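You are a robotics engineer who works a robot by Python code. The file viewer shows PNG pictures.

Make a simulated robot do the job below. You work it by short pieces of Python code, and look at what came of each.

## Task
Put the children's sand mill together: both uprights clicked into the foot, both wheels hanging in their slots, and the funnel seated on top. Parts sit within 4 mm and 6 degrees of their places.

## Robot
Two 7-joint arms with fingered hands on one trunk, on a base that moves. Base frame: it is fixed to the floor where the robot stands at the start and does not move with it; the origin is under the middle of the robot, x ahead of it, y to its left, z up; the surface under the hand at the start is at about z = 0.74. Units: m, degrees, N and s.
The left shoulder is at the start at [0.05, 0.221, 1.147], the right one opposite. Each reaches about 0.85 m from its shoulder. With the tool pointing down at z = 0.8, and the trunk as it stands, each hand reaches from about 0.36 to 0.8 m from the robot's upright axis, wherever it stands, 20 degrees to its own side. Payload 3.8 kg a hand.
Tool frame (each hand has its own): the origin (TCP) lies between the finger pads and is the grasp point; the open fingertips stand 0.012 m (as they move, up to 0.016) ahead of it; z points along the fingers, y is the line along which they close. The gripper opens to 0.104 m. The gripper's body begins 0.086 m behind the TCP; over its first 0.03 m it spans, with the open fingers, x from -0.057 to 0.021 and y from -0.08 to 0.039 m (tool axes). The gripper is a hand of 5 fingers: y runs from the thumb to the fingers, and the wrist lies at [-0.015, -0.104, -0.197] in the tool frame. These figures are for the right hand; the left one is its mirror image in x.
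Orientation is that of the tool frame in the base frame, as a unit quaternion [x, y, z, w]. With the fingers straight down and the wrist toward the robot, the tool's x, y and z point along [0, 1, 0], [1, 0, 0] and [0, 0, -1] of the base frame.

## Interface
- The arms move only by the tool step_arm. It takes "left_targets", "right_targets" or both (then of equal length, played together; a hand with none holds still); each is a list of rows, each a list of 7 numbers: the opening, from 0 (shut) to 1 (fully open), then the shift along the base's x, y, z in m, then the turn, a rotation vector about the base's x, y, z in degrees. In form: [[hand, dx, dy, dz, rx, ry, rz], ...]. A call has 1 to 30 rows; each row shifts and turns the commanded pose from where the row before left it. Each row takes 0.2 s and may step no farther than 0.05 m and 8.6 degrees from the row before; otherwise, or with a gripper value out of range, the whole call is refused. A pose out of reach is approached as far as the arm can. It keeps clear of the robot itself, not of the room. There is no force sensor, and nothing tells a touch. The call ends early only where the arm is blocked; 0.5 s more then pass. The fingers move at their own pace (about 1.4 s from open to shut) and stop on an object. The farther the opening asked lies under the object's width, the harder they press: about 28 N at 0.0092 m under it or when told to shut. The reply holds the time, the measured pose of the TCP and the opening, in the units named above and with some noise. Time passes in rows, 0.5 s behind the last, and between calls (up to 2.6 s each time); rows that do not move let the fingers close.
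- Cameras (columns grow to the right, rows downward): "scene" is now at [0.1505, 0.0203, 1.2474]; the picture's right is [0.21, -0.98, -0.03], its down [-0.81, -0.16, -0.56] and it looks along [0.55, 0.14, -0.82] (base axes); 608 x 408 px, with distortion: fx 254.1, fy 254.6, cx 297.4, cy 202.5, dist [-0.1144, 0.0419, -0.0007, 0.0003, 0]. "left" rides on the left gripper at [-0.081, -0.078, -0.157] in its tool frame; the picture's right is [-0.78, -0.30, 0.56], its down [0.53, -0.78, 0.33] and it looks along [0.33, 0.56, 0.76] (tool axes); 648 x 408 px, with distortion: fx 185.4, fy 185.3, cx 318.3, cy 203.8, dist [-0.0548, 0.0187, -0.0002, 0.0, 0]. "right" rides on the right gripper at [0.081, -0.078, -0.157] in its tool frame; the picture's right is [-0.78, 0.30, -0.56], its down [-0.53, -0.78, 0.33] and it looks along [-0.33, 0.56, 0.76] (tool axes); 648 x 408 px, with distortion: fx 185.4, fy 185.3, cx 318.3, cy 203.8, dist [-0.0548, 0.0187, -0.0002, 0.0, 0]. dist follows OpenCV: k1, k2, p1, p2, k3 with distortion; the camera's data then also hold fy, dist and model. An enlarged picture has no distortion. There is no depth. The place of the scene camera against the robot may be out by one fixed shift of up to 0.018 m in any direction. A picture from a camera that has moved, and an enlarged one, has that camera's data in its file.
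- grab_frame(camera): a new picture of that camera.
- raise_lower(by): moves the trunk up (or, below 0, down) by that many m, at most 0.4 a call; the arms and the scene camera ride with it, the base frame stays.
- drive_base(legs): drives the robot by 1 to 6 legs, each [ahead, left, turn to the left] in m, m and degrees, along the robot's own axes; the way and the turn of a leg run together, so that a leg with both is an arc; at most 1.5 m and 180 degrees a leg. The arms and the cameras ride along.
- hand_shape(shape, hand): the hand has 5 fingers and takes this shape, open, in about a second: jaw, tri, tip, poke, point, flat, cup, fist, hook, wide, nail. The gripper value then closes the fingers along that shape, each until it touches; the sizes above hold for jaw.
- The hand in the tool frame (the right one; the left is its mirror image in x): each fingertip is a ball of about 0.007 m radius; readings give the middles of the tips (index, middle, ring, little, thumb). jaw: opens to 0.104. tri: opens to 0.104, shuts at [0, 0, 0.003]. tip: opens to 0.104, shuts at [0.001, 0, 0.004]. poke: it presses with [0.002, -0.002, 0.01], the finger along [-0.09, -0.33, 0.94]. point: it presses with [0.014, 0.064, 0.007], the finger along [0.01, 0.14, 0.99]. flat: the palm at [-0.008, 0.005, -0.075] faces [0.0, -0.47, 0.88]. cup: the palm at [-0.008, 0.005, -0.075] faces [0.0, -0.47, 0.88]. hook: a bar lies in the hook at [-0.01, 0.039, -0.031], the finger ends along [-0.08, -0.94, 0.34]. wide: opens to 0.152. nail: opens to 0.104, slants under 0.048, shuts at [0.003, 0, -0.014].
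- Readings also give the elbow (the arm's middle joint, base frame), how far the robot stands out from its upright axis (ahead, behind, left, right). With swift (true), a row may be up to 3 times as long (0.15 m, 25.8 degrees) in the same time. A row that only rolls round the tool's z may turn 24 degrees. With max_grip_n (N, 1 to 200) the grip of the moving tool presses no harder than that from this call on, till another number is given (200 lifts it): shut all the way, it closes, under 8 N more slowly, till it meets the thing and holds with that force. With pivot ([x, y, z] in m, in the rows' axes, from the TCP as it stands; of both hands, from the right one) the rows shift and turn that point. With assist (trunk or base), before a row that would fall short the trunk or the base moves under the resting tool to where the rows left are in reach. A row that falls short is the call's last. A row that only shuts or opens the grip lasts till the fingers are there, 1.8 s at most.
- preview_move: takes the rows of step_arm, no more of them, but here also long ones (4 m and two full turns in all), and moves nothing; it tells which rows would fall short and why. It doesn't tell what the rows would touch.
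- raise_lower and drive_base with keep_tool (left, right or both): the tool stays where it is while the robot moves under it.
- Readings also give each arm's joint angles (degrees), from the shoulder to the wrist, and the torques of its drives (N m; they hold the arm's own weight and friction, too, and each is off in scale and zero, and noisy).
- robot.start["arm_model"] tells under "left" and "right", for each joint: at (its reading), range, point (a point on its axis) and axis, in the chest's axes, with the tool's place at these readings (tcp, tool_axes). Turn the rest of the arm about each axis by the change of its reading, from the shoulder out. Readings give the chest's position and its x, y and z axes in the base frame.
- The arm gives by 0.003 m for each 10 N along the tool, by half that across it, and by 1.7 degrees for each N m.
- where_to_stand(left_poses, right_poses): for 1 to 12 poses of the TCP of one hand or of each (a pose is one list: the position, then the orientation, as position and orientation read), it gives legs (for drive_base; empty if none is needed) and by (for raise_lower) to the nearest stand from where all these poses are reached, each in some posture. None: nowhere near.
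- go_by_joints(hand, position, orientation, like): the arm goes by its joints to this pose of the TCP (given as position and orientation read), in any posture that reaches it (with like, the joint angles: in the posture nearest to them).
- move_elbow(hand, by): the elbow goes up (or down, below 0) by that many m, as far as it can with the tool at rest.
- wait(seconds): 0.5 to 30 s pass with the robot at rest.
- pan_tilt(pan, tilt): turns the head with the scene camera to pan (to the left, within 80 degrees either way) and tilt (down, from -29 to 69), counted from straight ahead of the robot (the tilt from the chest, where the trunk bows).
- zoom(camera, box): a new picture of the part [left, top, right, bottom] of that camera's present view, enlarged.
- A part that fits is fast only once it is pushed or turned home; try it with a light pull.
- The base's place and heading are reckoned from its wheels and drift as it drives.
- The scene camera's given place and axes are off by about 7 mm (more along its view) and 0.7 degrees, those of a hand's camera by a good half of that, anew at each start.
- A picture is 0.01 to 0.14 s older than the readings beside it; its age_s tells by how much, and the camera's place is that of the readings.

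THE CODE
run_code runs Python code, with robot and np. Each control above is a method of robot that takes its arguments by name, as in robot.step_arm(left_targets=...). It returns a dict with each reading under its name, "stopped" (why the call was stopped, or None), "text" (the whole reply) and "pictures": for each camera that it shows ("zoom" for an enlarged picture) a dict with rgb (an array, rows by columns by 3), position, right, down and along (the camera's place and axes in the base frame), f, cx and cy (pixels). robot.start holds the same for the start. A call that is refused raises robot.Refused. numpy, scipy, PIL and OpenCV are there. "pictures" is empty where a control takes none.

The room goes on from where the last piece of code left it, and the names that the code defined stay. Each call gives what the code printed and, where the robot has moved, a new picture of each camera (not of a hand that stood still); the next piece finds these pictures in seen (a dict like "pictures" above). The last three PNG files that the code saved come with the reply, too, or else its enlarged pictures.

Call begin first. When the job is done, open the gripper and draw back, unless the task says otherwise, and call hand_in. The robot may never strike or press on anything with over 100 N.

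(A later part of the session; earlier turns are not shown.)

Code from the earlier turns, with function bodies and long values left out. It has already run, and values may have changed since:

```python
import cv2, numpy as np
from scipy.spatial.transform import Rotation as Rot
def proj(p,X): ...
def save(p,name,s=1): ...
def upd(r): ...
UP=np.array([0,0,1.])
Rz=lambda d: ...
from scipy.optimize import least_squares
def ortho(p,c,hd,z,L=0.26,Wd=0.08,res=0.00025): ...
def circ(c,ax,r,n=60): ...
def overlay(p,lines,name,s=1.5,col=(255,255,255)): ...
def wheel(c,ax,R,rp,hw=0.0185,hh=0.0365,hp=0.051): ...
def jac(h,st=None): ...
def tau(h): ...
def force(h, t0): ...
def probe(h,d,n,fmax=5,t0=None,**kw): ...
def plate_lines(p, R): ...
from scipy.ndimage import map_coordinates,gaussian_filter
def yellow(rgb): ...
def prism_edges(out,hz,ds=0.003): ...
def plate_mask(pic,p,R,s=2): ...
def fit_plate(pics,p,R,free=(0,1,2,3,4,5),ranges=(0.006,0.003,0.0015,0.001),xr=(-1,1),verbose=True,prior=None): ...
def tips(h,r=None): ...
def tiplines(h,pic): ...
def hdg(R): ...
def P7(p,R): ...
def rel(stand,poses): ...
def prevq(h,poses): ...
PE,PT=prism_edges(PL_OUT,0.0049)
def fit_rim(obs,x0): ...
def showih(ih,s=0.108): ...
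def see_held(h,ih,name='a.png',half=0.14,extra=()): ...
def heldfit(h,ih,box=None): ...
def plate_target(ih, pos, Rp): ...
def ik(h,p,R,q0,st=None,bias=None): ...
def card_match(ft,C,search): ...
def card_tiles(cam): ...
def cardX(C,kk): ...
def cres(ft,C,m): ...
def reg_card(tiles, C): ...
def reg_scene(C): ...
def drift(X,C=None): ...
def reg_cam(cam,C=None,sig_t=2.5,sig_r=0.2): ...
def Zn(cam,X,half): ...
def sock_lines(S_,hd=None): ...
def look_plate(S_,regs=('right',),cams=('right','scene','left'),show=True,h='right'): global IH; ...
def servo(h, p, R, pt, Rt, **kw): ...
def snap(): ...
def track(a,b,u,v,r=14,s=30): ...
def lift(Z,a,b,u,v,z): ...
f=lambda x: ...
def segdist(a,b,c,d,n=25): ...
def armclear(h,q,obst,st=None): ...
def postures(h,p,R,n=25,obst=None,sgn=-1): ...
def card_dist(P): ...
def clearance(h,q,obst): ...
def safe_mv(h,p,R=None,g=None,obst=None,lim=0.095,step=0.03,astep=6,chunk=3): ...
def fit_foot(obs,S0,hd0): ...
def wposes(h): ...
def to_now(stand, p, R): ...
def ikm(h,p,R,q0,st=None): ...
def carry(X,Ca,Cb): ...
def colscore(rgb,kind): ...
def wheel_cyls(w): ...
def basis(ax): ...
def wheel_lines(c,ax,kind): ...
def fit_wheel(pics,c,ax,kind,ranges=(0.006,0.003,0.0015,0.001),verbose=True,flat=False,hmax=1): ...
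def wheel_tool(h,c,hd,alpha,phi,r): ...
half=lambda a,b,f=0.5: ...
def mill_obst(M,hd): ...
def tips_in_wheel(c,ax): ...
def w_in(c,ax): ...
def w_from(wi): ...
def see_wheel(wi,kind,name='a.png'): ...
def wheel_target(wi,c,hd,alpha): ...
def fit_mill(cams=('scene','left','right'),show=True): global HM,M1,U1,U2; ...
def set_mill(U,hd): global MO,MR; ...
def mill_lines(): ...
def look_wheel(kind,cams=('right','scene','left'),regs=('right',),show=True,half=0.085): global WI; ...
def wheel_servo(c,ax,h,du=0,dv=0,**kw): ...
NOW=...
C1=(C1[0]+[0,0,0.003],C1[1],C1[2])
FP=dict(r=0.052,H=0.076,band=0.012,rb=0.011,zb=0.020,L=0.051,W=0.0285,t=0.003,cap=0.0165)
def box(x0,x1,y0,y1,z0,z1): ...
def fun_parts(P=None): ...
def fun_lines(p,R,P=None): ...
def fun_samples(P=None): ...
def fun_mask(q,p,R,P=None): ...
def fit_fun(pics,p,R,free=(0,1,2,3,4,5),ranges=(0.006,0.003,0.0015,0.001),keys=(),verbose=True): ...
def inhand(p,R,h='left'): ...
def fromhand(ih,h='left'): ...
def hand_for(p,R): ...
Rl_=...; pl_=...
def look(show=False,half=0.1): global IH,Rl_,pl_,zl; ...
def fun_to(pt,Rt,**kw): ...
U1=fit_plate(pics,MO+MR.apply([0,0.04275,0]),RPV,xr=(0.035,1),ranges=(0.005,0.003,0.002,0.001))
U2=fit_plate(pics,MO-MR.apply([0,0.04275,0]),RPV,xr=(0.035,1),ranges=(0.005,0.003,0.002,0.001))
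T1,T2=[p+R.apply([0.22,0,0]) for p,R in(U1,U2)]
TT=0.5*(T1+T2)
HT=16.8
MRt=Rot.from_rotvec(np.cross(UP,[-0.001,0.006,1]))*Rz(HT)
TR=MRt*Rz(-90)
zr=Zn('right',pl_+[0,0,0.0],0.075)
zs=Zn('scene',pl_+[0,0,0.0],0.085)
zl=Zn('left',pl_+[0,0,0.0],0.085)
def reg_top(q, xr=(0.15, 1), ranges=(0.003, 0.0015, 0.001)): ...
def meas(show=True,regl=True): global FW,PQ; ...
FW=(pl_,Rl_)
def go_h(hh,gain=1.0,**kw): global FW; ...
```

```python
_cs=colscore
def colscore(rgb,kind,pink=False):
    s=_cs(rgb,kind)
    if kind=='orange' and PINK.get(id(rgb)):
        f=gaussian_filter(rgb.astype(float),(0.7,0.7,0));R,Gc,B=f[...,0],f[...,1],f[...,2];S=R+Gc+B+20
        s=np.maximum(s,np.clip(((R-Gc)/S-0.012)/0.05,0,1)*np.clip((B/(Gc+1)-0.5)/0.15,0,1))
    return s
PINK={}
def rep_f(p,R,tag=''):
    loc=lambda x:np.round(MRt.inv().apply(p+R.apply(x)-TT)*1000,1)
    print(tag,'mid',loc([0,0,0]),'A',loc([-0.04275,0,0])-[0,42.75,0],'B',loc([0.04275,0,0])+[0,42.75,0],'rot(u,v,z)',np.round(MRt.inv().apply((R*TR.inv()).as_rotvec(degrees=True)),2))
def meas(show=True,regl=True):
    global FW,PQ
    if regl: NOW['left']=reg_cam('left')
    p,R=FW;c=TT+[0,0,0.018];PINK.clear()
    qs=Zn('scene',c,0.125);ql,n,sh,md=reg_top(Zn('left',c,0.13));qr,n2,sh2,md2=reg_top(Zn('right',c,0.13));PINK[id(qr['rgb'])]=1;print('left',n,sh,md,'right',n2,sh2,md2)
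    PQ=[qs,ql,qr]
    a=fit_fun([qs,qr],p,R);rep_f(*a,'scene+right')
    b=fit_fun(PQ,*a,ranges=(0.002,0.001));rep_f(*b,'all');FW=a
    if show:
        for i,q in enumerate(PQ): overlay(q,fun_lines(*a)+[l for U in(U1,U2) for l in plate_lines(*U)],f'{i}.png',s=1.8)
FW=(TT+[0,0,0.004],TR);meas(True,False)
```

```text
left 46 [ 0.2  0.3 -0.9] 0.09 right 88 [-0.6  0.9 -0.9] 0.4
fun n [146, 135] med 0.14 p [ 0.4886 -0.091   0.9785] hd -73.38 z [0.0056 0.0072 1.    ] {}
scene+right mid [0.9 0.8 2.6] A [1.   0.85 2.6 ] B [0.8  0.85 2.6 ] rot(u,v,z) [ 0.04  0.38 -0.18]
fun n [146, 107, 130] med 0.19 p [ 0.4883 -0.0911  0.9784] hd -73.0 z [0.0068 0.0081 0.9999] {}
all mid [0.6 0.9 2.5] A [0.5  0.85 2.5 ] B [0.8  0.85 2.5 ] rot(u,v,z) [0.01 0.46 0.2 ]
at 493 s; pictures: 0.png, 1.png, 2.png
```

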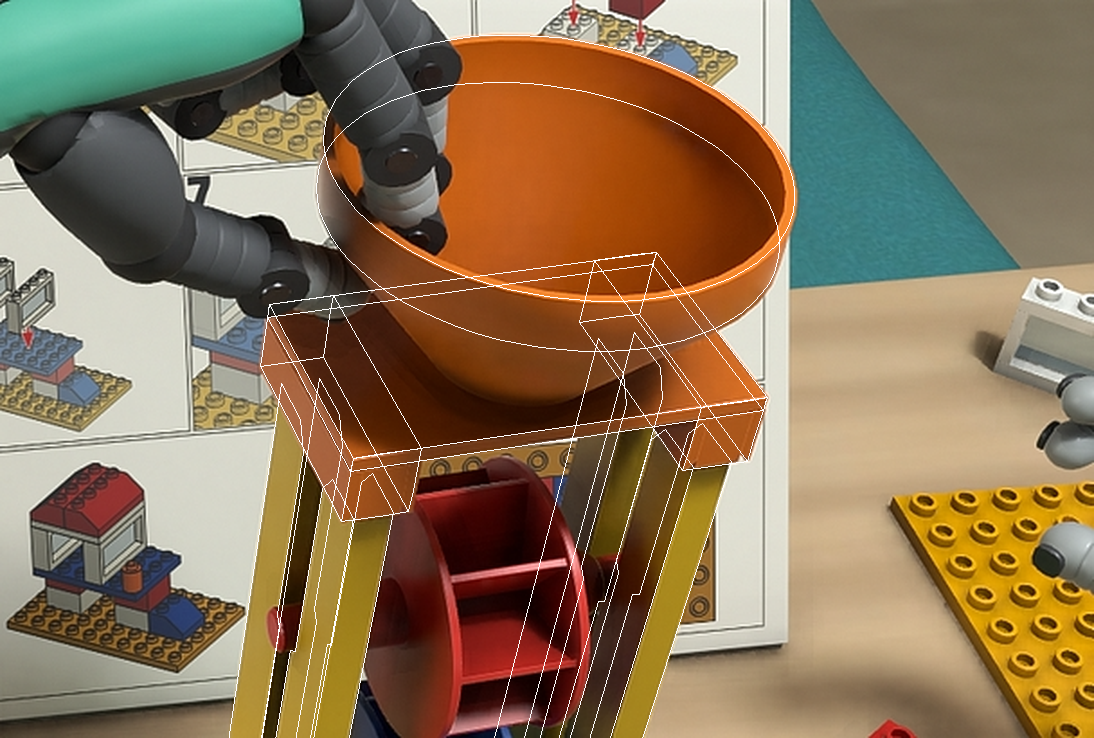

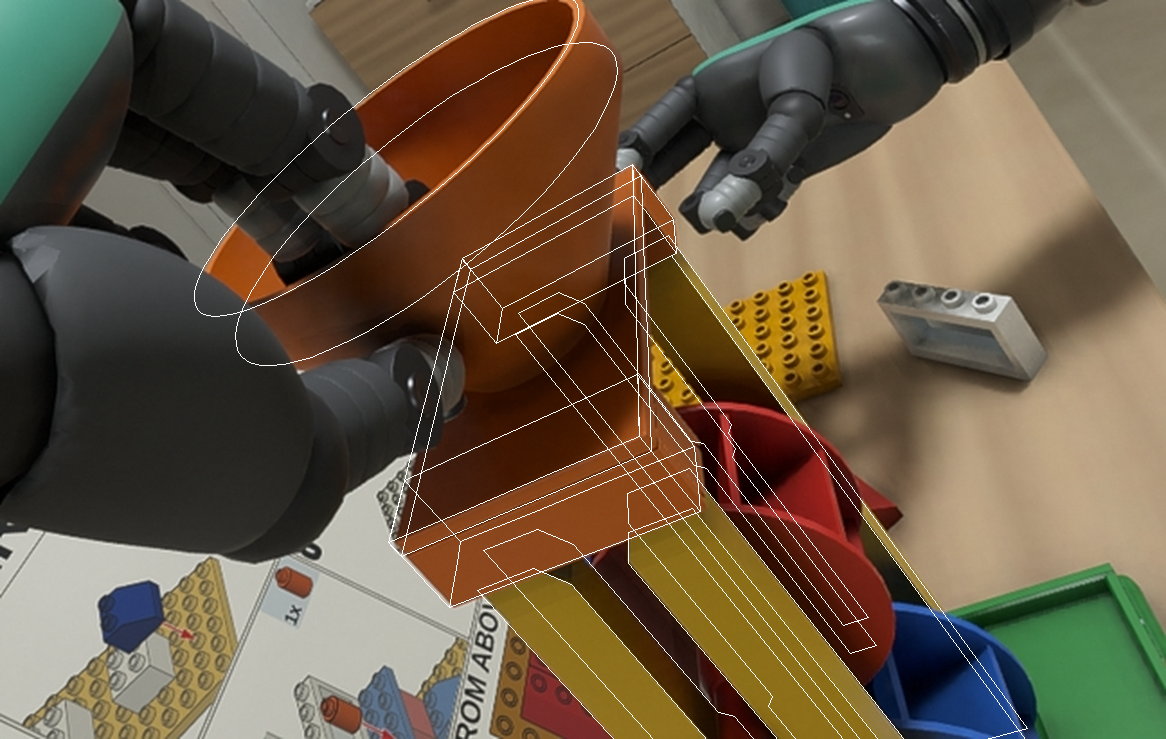

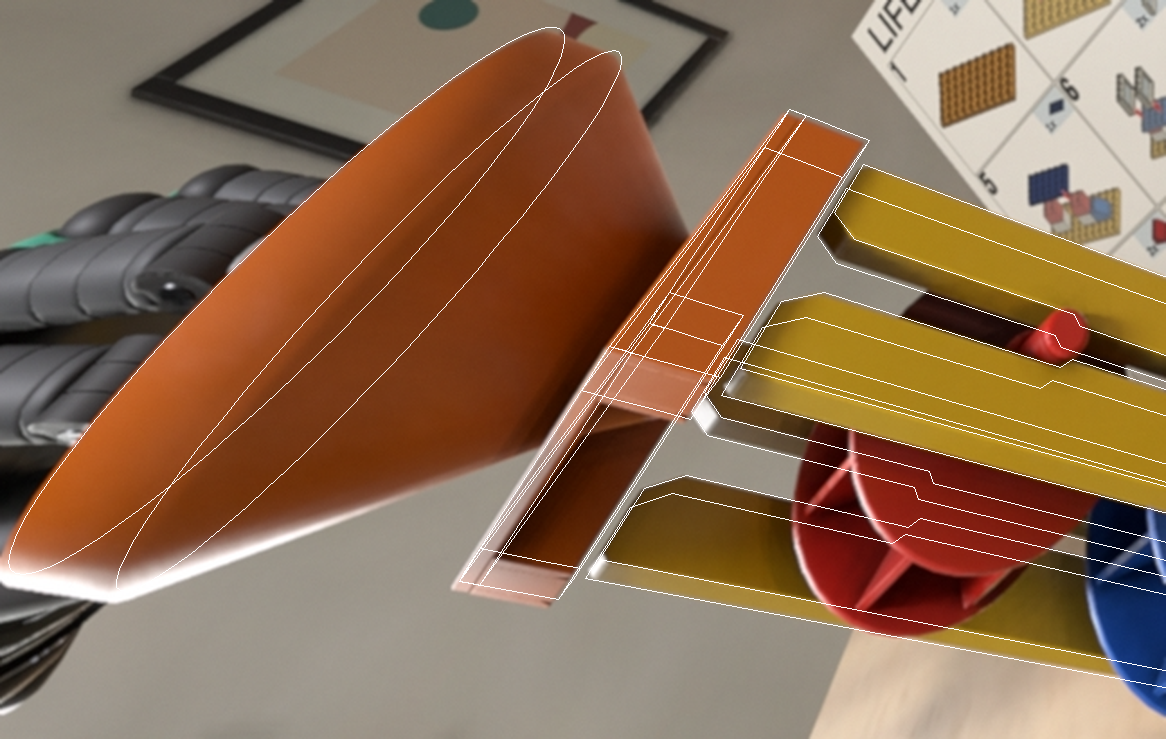

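```python
colscore=_cs
def fit_fun2(pics,p,R,ranges=(0.003,0.002,0.001),free=(0,1,2,3,4,5),verbose=True,shift=None):
    p=np.array(p,float);E,T=fun_samples();free=list(free);nf=len(free)
    F=[gaussian_filter(q['rgb'].astype(float),(0.6,0.6,0)) for q in pics];Y=[_cs(q['rgb'],'orange') for q in pics]
    smp=lambda im,xy,o=1:map_coordinates(im,[xy[...,1],xy[...,0]],order=o,mode='nearest')
    for rg in ranges:
        M=[]
        for q,im,y in zip(pics,F,Y):
            H,W=y.shape;X=R.apply(E)+p;uv=proj(q,X);t=proj(q,X+R.apply(T)*1e-3)-uv;t/=np.linalg.norm(t,axis=1,keepdims=True)+1e-9;n=np.c_[t[:,1],-t[:,0]]
            m=fun_mask(q,p,R);a=smp(m,(uv+1.2*n+0.5)*2-0.5,0).astype(int);b=smp(m,(uv-1.2*n+0.5)*2-0.5,0).astype(int)
            ok=(a!=b)&(uv[:,0]>4)&(uv[:,0]<W-5)&(uv[:,1]>4)&(uv[:,1]<H-5);n=n*np.where(a>b,-1,1)[:,None]
            sc=((X-q['position'])@q['along'])/q['f'];idx=[];tg=[]
            for i in np.where(ok)[0]:
                r=max(rg/sc[i],3);s=np.arange(-r-2,r+2.01,0.25);xy=uv[i]+s[:,None]*n[i];v=np.stack([smp(im[...,c],xy) for c in range(3)],1);d=v[:-12]-v[12:]
                if q.get('pink'):
                    bg=v[-1]
                    if np.ptp(bg)>22 or bg.mean()<95 or bg.mean()>190: continue
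                    dv=np.linalg.norm(v-bg,axis=1);g=dv[:-12]-dv[12:];th=25
                else:
                    o=smp(y,xy);g=np.linalg.norm(d,axis=1)*((o[:-12]-o[12:])>0.3);th=20
                j=np.argmax(g)
                if g[j]<th or j==0 or j==len(g)-1: continue
                lo=max(0,j-6);hi=min(len(g),j+7);w=np.clip(g[lo:hi]-0.6*g[j],0,None);idx.append(i);tg.append(uv[i]+(w@s[6:-6][lo:hi]/w.sum())*n[i])
            idx=np.array(idx,int);M.append((q,idx,np.array(tg).reshape(-1,2),n[idx],sc[idx]))
        def app(x):
            d=np.zeros(6);d[free]=x;return p+R.apply(d[:3]),R*Rot.from_rotvec(d[3:])
        def res(x):
            p2,R2=app(x);return [((proj(q,R2.apply(E[i])+p2)-tg)*n).sum(1)*sc*1000 for q,i,tg,n,sc in M if len(i)]
        s=least_squares(lambda x:np.r_[np.concatenate(res(x)),x*5],np.zeros(nf),loss='soft_l1',f_scale=max(0.3,rg*200),x_scale=[0.001 if i<3 else 0.01 for i in free]);e=res(s.x);p,R=app(s.x)
    if verbose: print('n',[len(m[1]) for m in M],'med',[np.median(np.abs(a)).round(2) for a in e],'p80',[np.percentile(np.abs(a),80).round(2) for a in e])
    return p,R
def meas(show=True,regl=True):
    global FW,PQ
    if regl: NOW['left']=reg_cam('left')
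    p,R=FW;c=TT+[0,0,0.018]
    qs=Zn('scene',c,0.125);ql,n,sh,md=reg_top(Zn('left',c,0.13));qr,n2,sh2,md2=reg_top(Zn('right',c,0.13));qr['pink']=1;print('left',n,sh,md,'right',n2,sh2,md2)
    PQ=[qs,ql,qr]
    a=fit_fun2([qs,qr],p,R,ranges=(0.005,0.003,0.002,0.0015));rep_f(*a,'scene+right')
    b=fit_fun2(PQ,*a);rep_f(*b,'all');FW=b
    if show:
        for i,q in enumerate(PQ): overlay(q,fun_lines(*b)+[l for U in(U1,U2) for l in plate_lines(*U)],f'{i}.png',s=1.8)
meas(False,False)
r=upd(robot.wait(seconds=1.0));print(r['left_gripper_width'])
meas(True,True)
```

```text
left 45 [ 0.2  0.3 -0.9] 0.07 right 86 [-0.6  1.  -0.9] 0.39
n [146, 91] med [np.float64(0.15), np.float64(0.1)] p80 [np.float64(0.37), np.float64(0.25)]
scene+right mid [0.  1.4 3.4] A [-0.4   1.45  3.6 ] B [0.4  1.45 3.2 ] rot(u,v,z) [0.24 0.34 0.53]
n [146, 94, 86] med [np.float64(0.23), np.float64(0.31), np.float64(0.06)] p80 [np.float64(0.45), np.float64(0.58), np.float64(0.28)]
all mid [-0.2  1.3  3.2] A [-0.6   1.35  3.3 ] B [0.1  1.35 3.1 ] rot(u,v,z) [0.1  0.82 0.48]
0.0021
left n [69, 42] res 0.07 d [ 0.069  -0.2671 -0.0914] [-2.3712 -1.2     0.3   ]
left 47 [ 0.2  0.4 -1. ] 0.1 right 88 [-0.6  0.9 -0.8] 0.36
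n [148, 93] med [np.float64(0.16), np.float64(0.14)] p80 [np.float64(0.37), np.float64(0.24)]
scene+right mid [0.1 1.5 3.5] A [-0.3   1.45  3.7 ] B [0.5  1.45 3.3 ] rot(u,v,z) [0.22 0.33 0.5 ]
n [147, 90, 82] med [np.float64(0.24), np.float64(0.4), np.float64(0.07)] p80 [np.float64(0.48), np.float64(0.61), np.float64(0.21)]
all mid [-0.2  1.4  3.3] A [-0.5   1.35  3.3 ] B [0.2  1.35 3.2 ] rot(u,v,z) [0.04 0.86 0.44]
at 494 s; pictures: scene, 0.png, 1.png, 2.png
```

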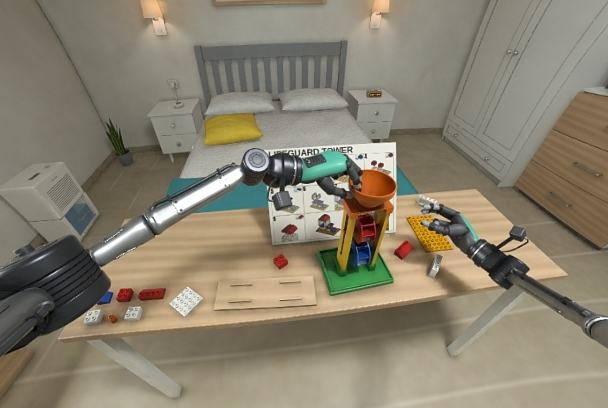

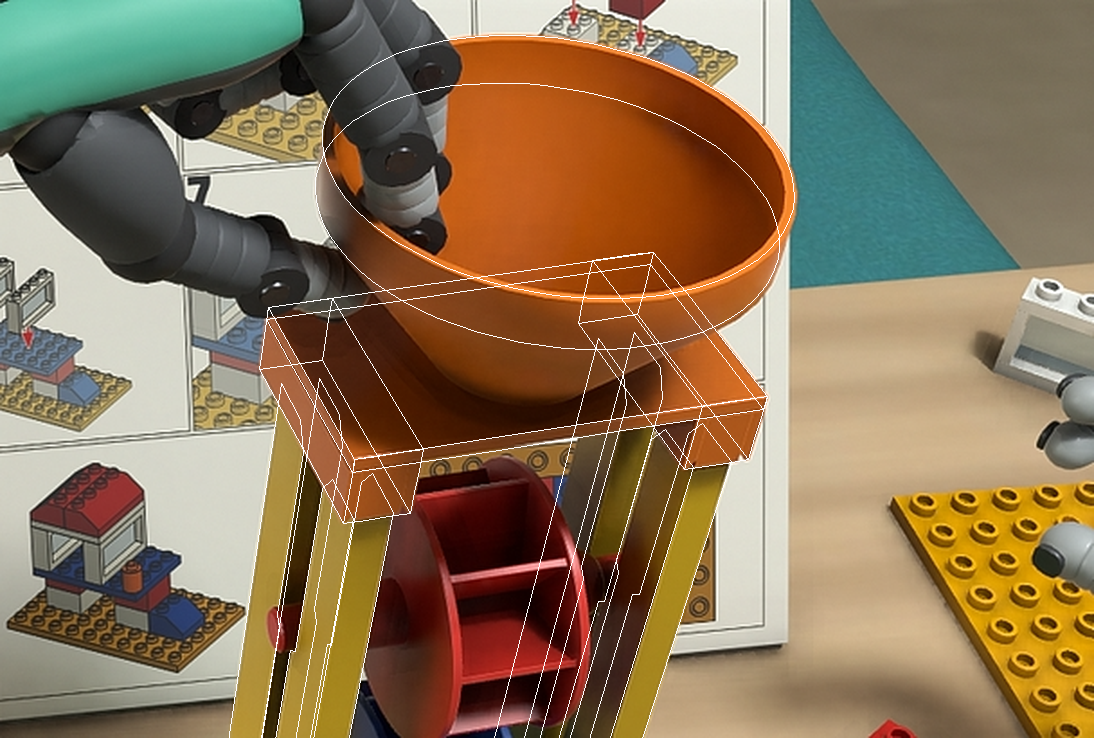

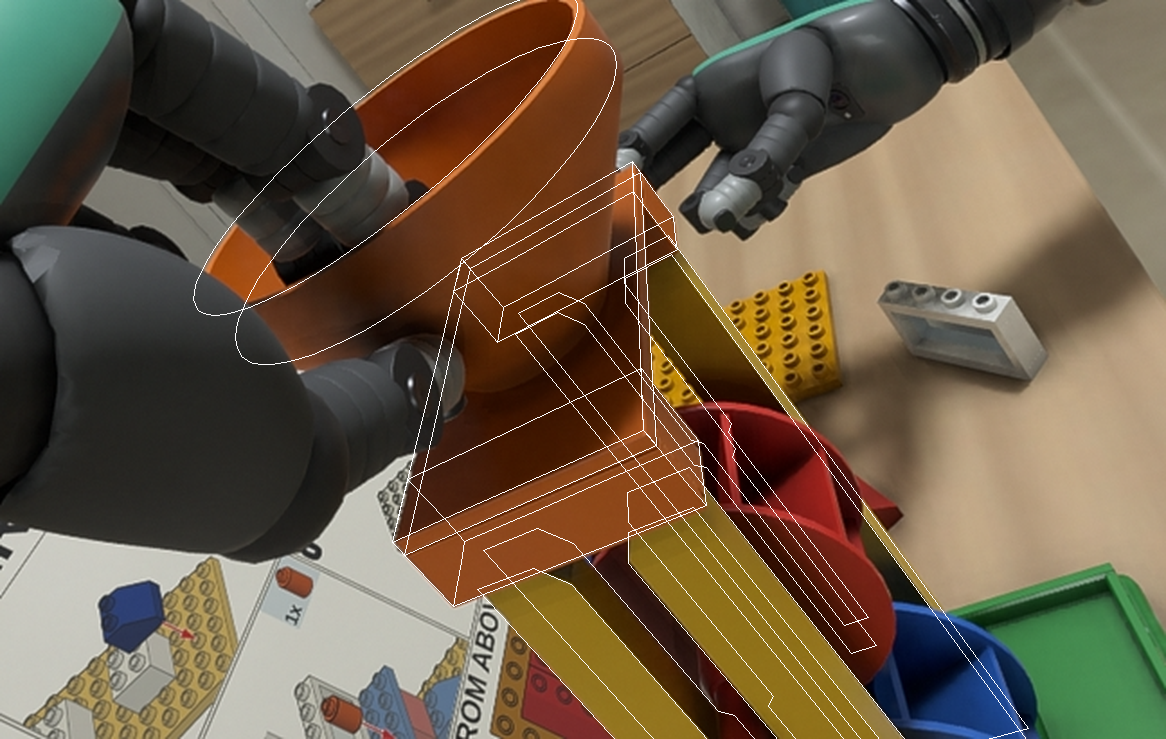

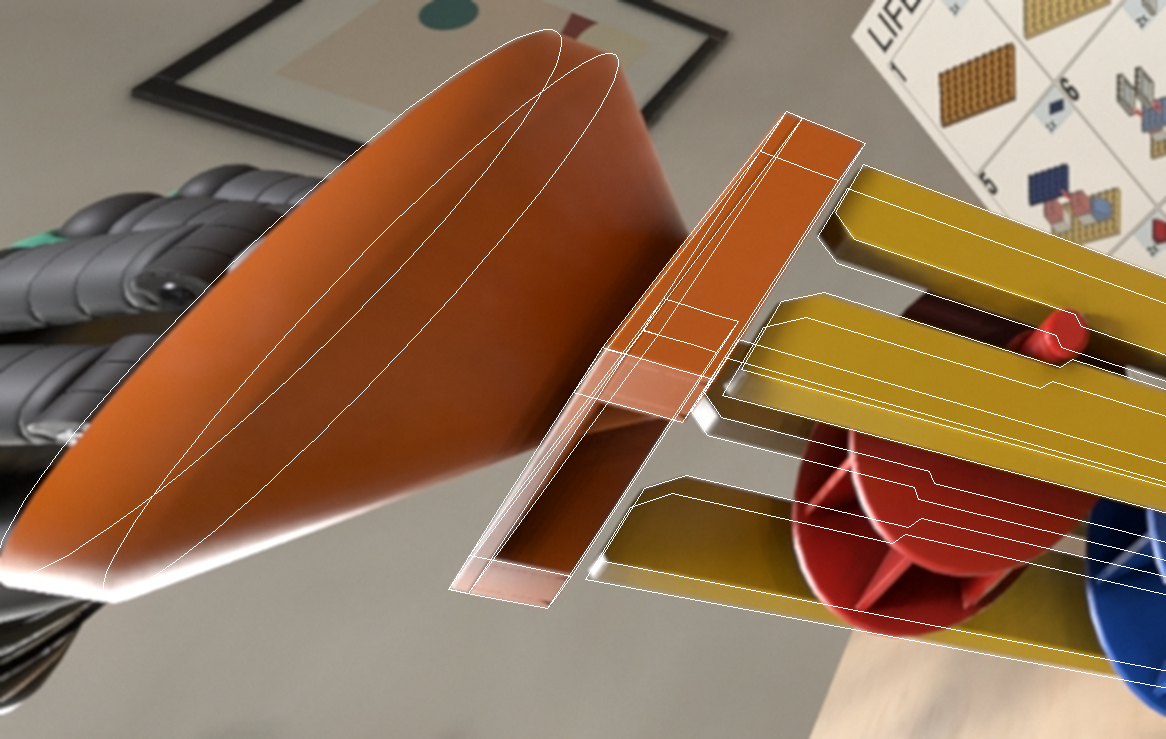

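```python
p,R=FW
servo('left',p,R,p+MRt.apply([0.0005,-0.0013,0]),Rz(-0.5)*R,hold=2)
t0=probe('left',MRt.apply([0,0,-0.002]),5,fmax=5)
FW=(TT+MRt.apply([0,0,-0.006]),TR);meas(True,True)
```

```text
left p [ 0.4728 -0.0502  1.0338] err mm [-1.5 -2.5  1.4] rot err [-0.19  0.25  0.3 ] w 0.0021 q [62.8, 29.7, -62.8, 80.8, 115.4, -33.3, -54.2] t 495.1
cmd [ 0.4743 -0.0477  1.0304] err [-0.5 -2.2  1.5] rot [-0.1  0.2  0.4] F [0. 0. 0.] w 0.0021
cmd [ 0.4743 -0.0477  1.0284] err [-2.5 -3.1  1.4] rot [-0.2  0.2  0.4] F [-1.   1.5  0.2] w 0.0021
cmd [ 0.4743 -0.0477  1.0264] err [-1.5 -3.8  1.6] rot [-0.1  0.2  0.6] F [-0.4  0.8 -0.1] w 0.0021
cmd [ 0.4743 -0.0477  1.0244] err [-0.8 -3.7  0.7] rot [-0.1  0.2  0.6] F [-0.8  0.7 -0.1] w 0.0021
cmd [ 0.4743 -0.0477  1.0224] err [-0.5 -2.7  2. ] rot [-0.2  0.2  0.4] F [-0.4  0.9 -0.1] w 0.002
left n [64, 39] res 0.07 d [ 0.1101 -0.1287 -0.0085] [-2.8029 -1.9582 -0.2879]
left 33 [ 0.3  0.4 -0.8] 0.08 right 60 [-1.4 -0.3 -3.9] 0.19
n [136, 98] med [np.float64(0.59), np.float64(0.16)] p80 [np.float64(1.02), np.float64(0.42)]
scene+right mid [ 0.9 -1.3 -8.6] A [-1.4  -1.35 -8.5 ] B [ 3.2  -1.15 -8.8 ] rot(u,v,z) [0.14 0.87 3.05]
n [134, 99, 58] med [np.float64(0.41), np.float64(0.31), np.float64(0.24)] p80 [np.float64(0.73), np.float64(0.65), np.float64(0.56)]
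all mid [ 1.2 -1.5 -8. ] A [ 1.2  -1.55 -8.4 ] B [ 1.1  -1.55 -7.6 ] rot(u,v,z) [-0.53  0.5  -0.04]
at 498 s; pictures: scene, left, 0.png, 1.png, 2.png
```

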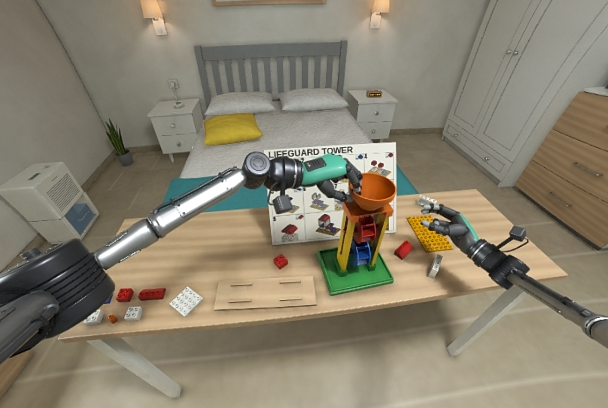

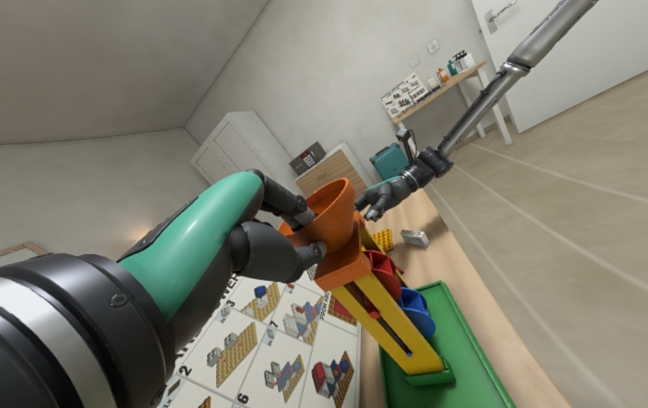

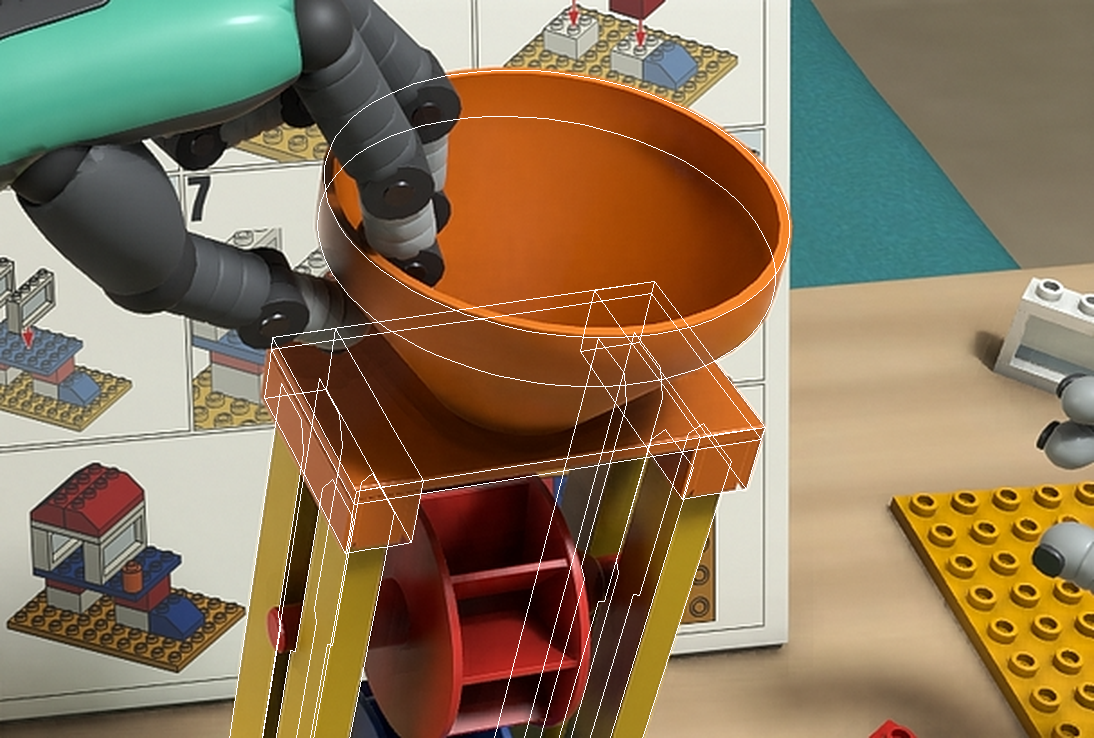

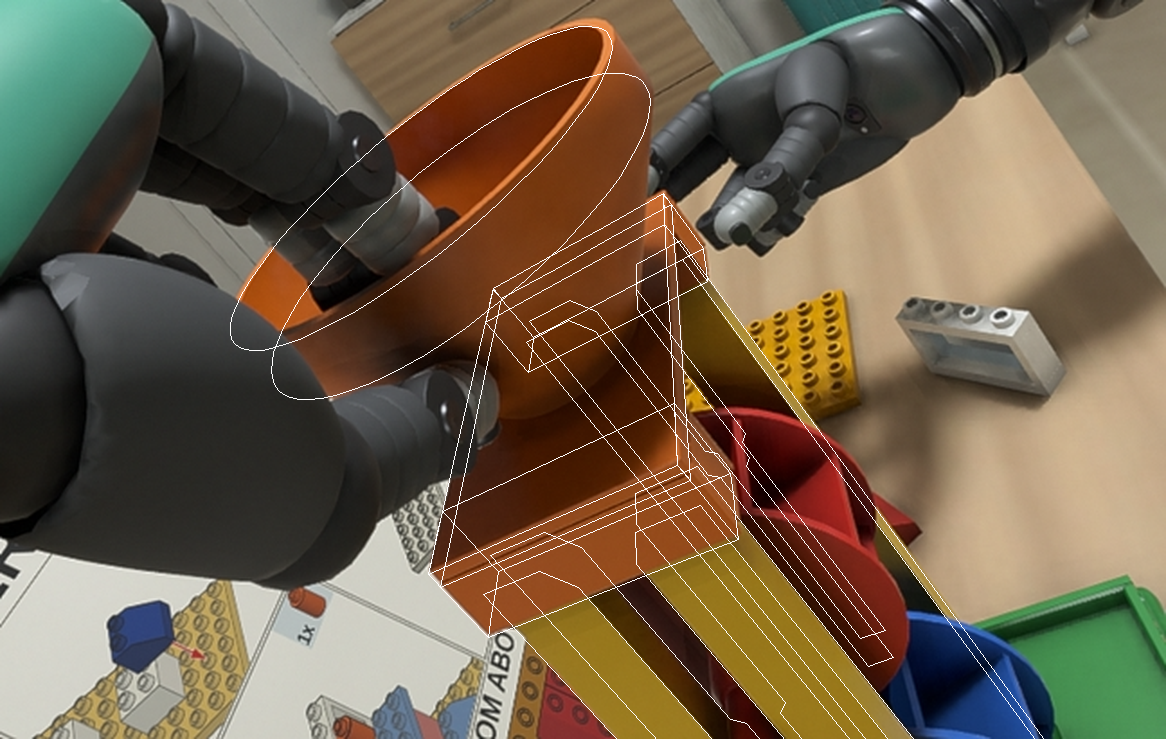

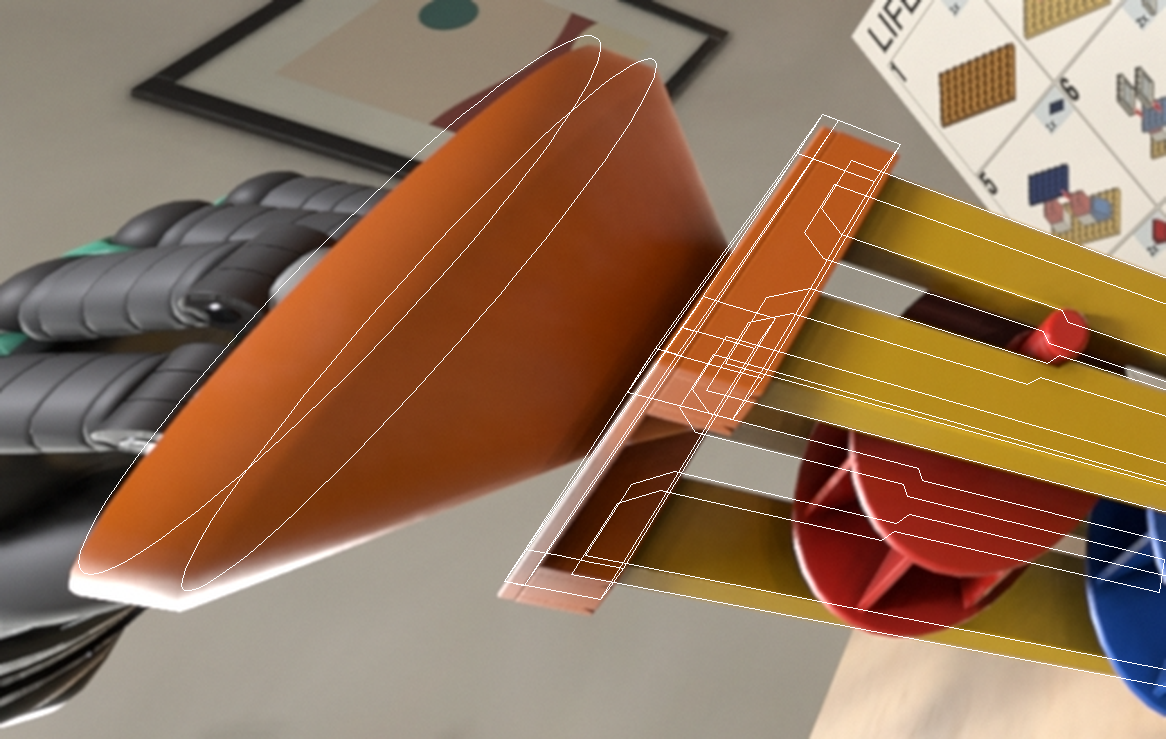

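```python
def meas(show=True):
    global FW,PQ
    p,R=FW;c=TT+[0,0,0.012]
    qs=Zn('scene',c,0.125);qr=dict(Zn('right',c,0.13));qr['position']=np.array(qr['position'])+MRt.apply([-0.0006,0.0009,-0.0009]);qr['pink']=1
    PQ=[qs,qr];FW=fit_fun2(PQ,p,R,ranges=(0.005,0.003,0.002,0.0015));rep_f(*FW,'scene+right')
    if show:
        for i,q in enumerate(PQ): overlay(q,fun_lines(*FW)+[l for U in(U1,U2) for l in plate_lines(*U)],f'{i}.png',s=1.8)
FW=(TT+MRt.apply([0,0,-0.006]),TR);meas(False)
probe('left',MRt.apply([0,0,-0.002]),6,fmax=6,t0=t0)
FW=(TT+MRt.apply([0,0,-0.014]),TR);meas(True)
```

```text
n [136, 131] med [np.float64(0.17), np.float64(0.09)] p80 [np.float64(0.37), np.float64(0.24)]
scene+right mid [-0.6  0.2 -5.8] A [-0.8   0.25 -5.6 ] B [-0.3   0.25 -5.9 ] rot(u,v,z) [0.23 0.72 0.35]
cmd [ 0.4743 -0.0477  1.0204] err [-1.3 -2.   1.2] rot [-0.1  0.3  0.3] F [-0.7  0.7 -0.2] w 0.002
cmd [ 0.4743 -0.0477  1.0184] err [-0.5 -2.1  1.1] rot [-0.1  0.3  0.3] F [-0.5  0.9 -0.2] w 0.002
cmd [ 0.4743 -0.0478  1.0164] err [-0.  -3.5  0.6] rot [-0.2  0.2  0.4] F [-0.7  0.4 -0.1] w 0.002
cmd [ 0.4743 -0.0478  1.0144] err [-0.3 -1.8  0.4] rot [-0.2  0.2  0.4] F [-0.8  1.1 -0.2] w 0.002
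cmd [ 0.4743 -0.0478  1.0124] err [-0.8 -2.1  2. ] rot [-0.2  0.1  0.5] F [-1.5  1.8 -2.7] w 0.0014
cmd [ 0.4743 -0.0478  1.0104] err [-1. -2.  5.] rot [-0.2  0.1  0.5] F [ 0.1  0.3 -4.3] w 0.0007
n [121, 73] med [np.float64(0.11), np.float64(0.26)] p80 [np.float64(0.27), np.float64(0.64)]
scene+right mid [  0.5  -0.1 -14.7] A [  0.2   -0.05 -14.8 ] B [  0.7   -0.05 -14.6 ] rot(u,v,z) [-0.14 -0.03  0.37]
at 501 s; pictures: scene, left, 0.png, 1.png
```

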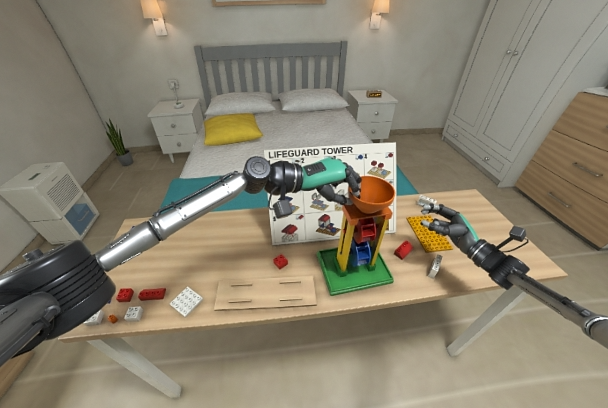

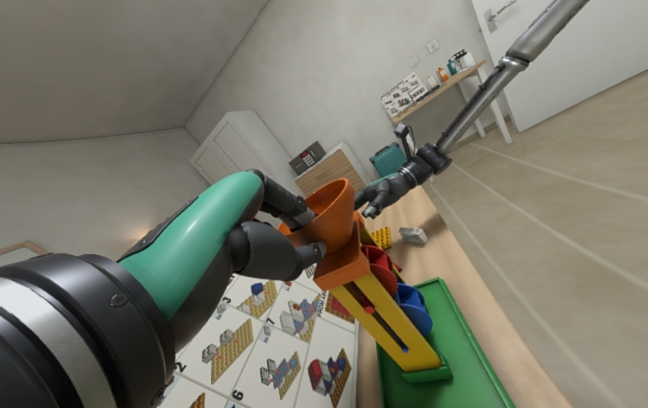

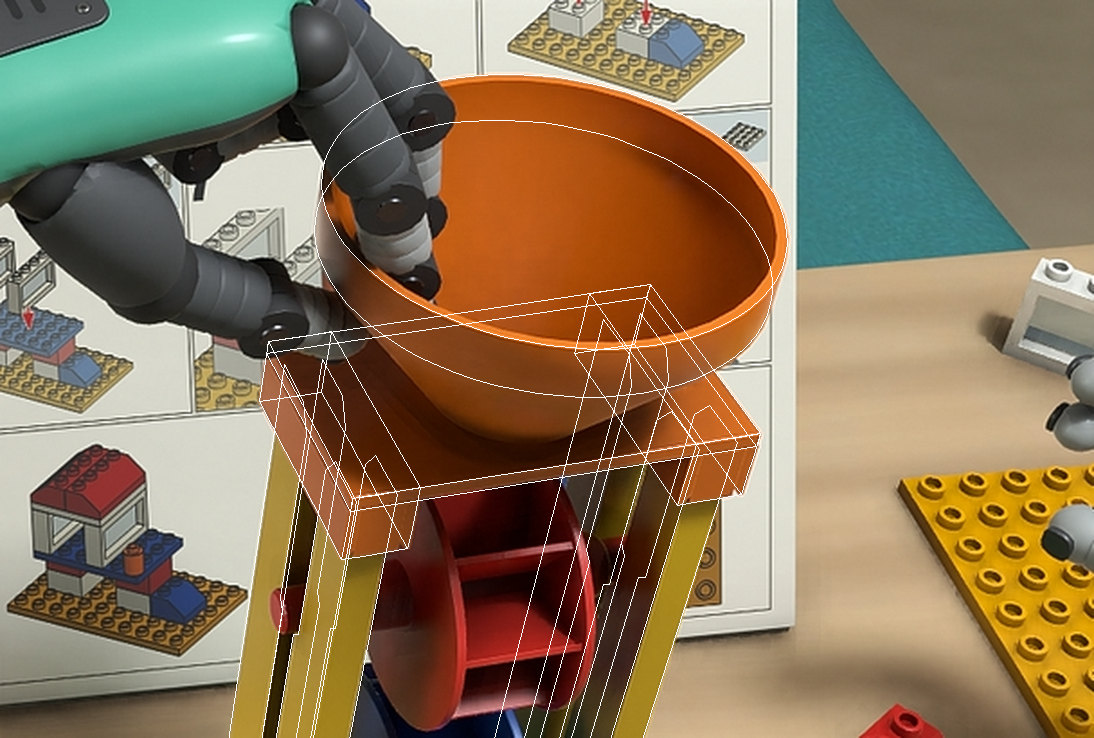

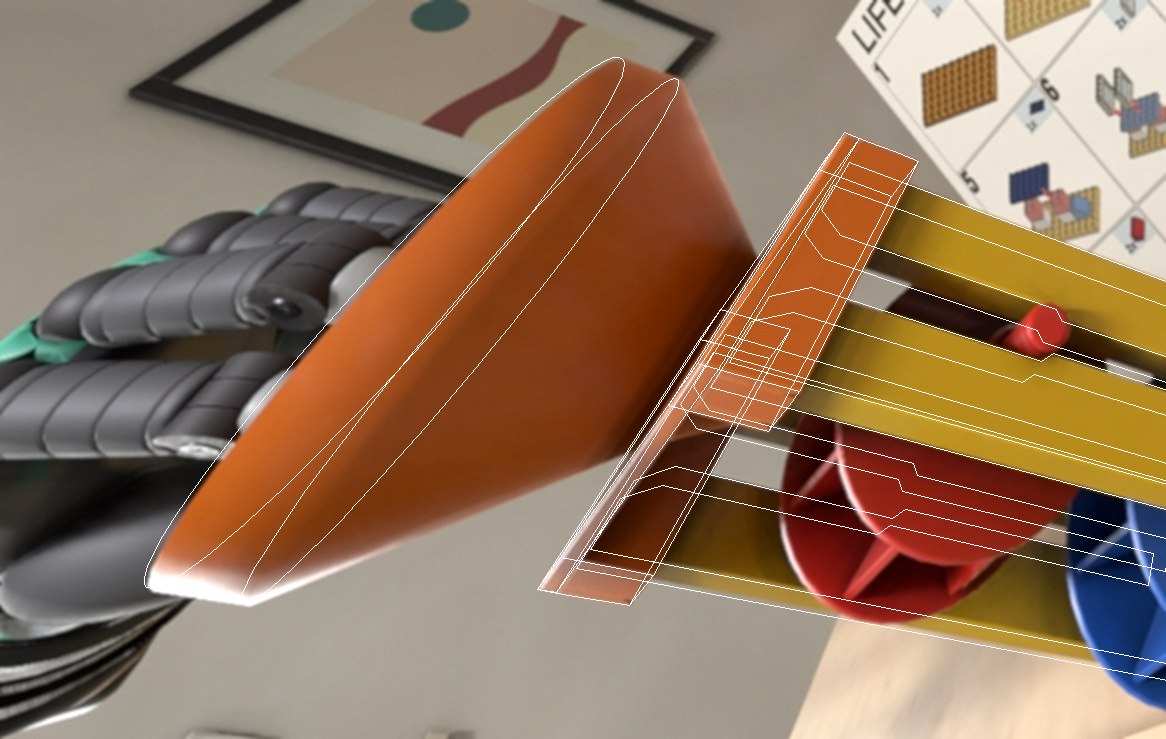

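```python
probe('left',MRt.apply([0,0,-0.0015]),4,fmax=11,t0=t0)
meas(True)
```

```text
cmd [ 0.4743 -0.0478  1.0089] err [-0.7 -2.1  6.2] rot [-0.3  0.   0.5] F [ 1.7 -1.1 -6.8] w 0.0008
cmd [ 0.4743 -0.0478  1.0074] err [-0.8 -2.1  7.7] rot [-0.3  0.   0.5] F [ 0.5 -0.3 -6.8] w 0.0008
cmd [ 0.4743 -0.0478  1.0059] err [-0.4 -2.8  8.2] rot [-0.3  0.1  0.3] F [-1.   1.2 -7.4] w 0.0009
cmd [ 0.4743 -0.0478  1.0044] err [-0.1 -2.6  9.3] rot [-0.4  0.1  0.4] F [  0.6   0.8 -10. ] w 0.001
n [123, 106] med [np.float64(0.24), np.float64(0.18)] p80 [np.float64(0.52), np.float64(0.63)]
scene+right mid [  1.1  -0.9 -16.1] A [  0.4   -0.85 -16.2 ] B [  1.9   -0.85 -16.  ] rot(u,v,z) [-0.14  0.4   1.04]
at 503 s; pictures: scene, 0.png, 1.png
```

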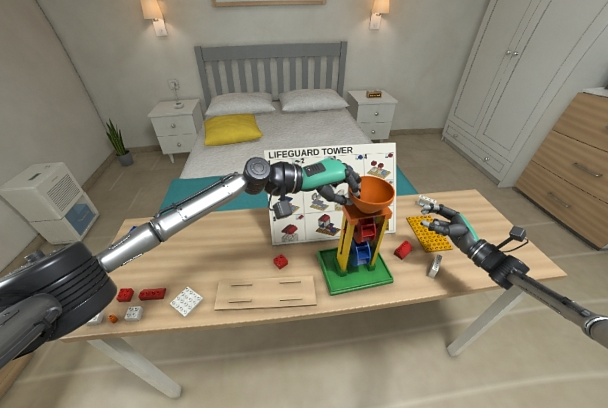

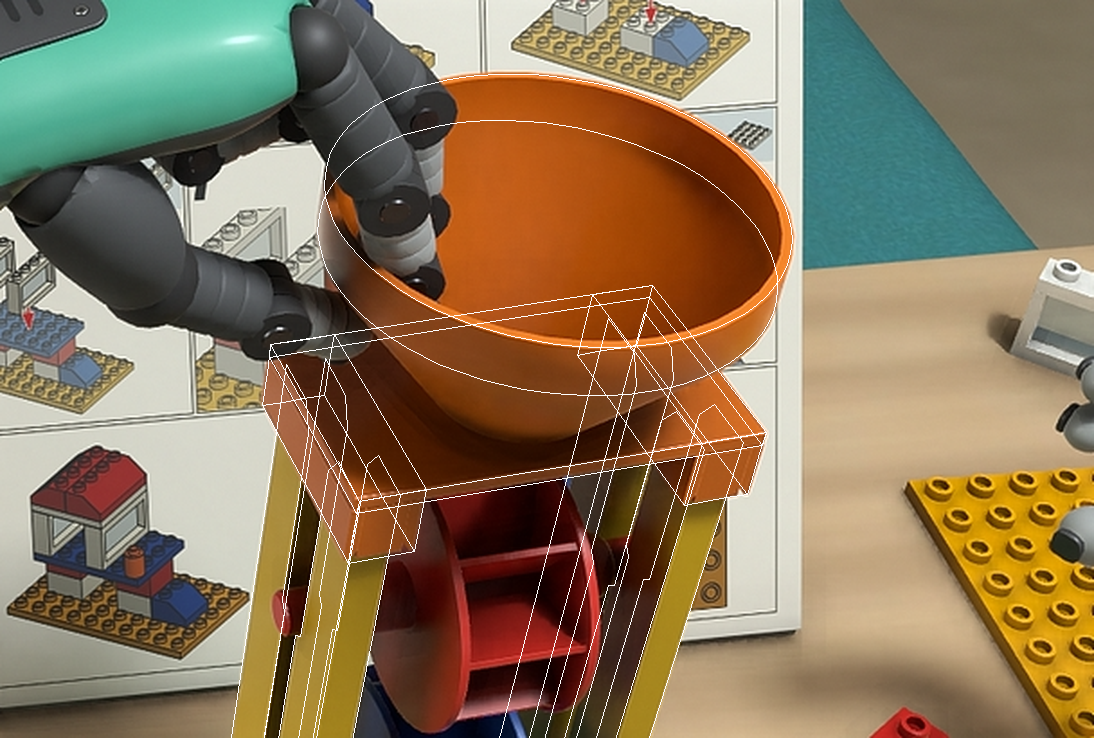

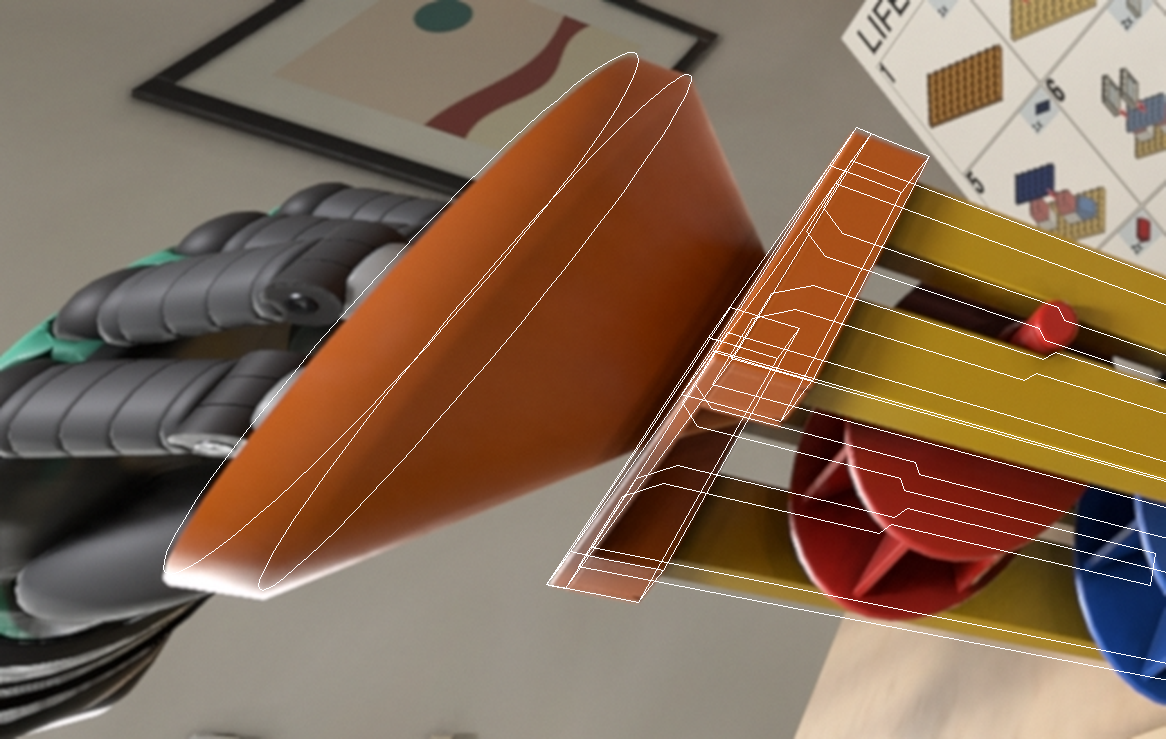

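```python
probe('left',MRt.apply([0,0,0.0025]),4,fmax=3,t0=t0)
NOW['right']=reg_cam('right');reg_scene(C1)
meas(False)
zs=Zn('scene',TT+MRt.apply([-0.025,-0.04275,-0.012]),0.05);overlay(zs,[l for l in plate_lines(*U2)],'zs.png',s=1.8)
zr=dict(Zn('right',TT+MRt.apply([0,-0.04275,-0.03]),0.07));zr['position']=np.array(zr['position'])+MRt.apply([-0.0006,0.0009,-0.0009]);overlay(zr,plate_lines(*U2),'zr.png',s=1.8)
```

```text
cmd [ 0.4743 -0.0478  1.0069] err [-0.2 -2.4  7. ] rot [-0.4  0.1  0.4] F [-1.3  2.2 -7.8] w 0.0006
cmd [ 0.4743 -0.0478  1.0094] err [-1.6 -1.3  3.9] rot [-0.2  0.2  0.4] F [ 1.1  0.4 -6.3] w 0.0005
cmd [ 0.4743 -0.0478  1.0119] err [-1.8 -1.2  1.8] rot [-0.2  0.2  0.4] F [-0.9  1.4 -3. ] w 0.0006
cmd [ 0.4743 -0.0478  1.0144] err [ 1.1 -2.6  2.1] rot [-0.2  0.2  0.3] F [-0.7  1.2  0.1] w 0.0014
right n [100, 119] res 0.08 d [-0.1769 -0.1289 -0.0398] [ 0.696  -4.6964  1.4235]
scene n [54, 53] res 0.03 [-0.5583  0.3665 -0.1004] [-14.6439 -11.6791  -8.6454]
n [125, 129] med [np.float64(0.32), np.float64(0.11)] p80 [np.float64(0.76), np.float64(0.2)]
scene+right mid [  1.5  -1.  -14.8] A [ -0.1   -1.05 -15.6 ] B [  3.    -0.95 -13.9 ] rot(u,v,z) [-1.2   1.29  2.1 ]
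at 504 s; pictures: scene, zs.png, zr.png
```

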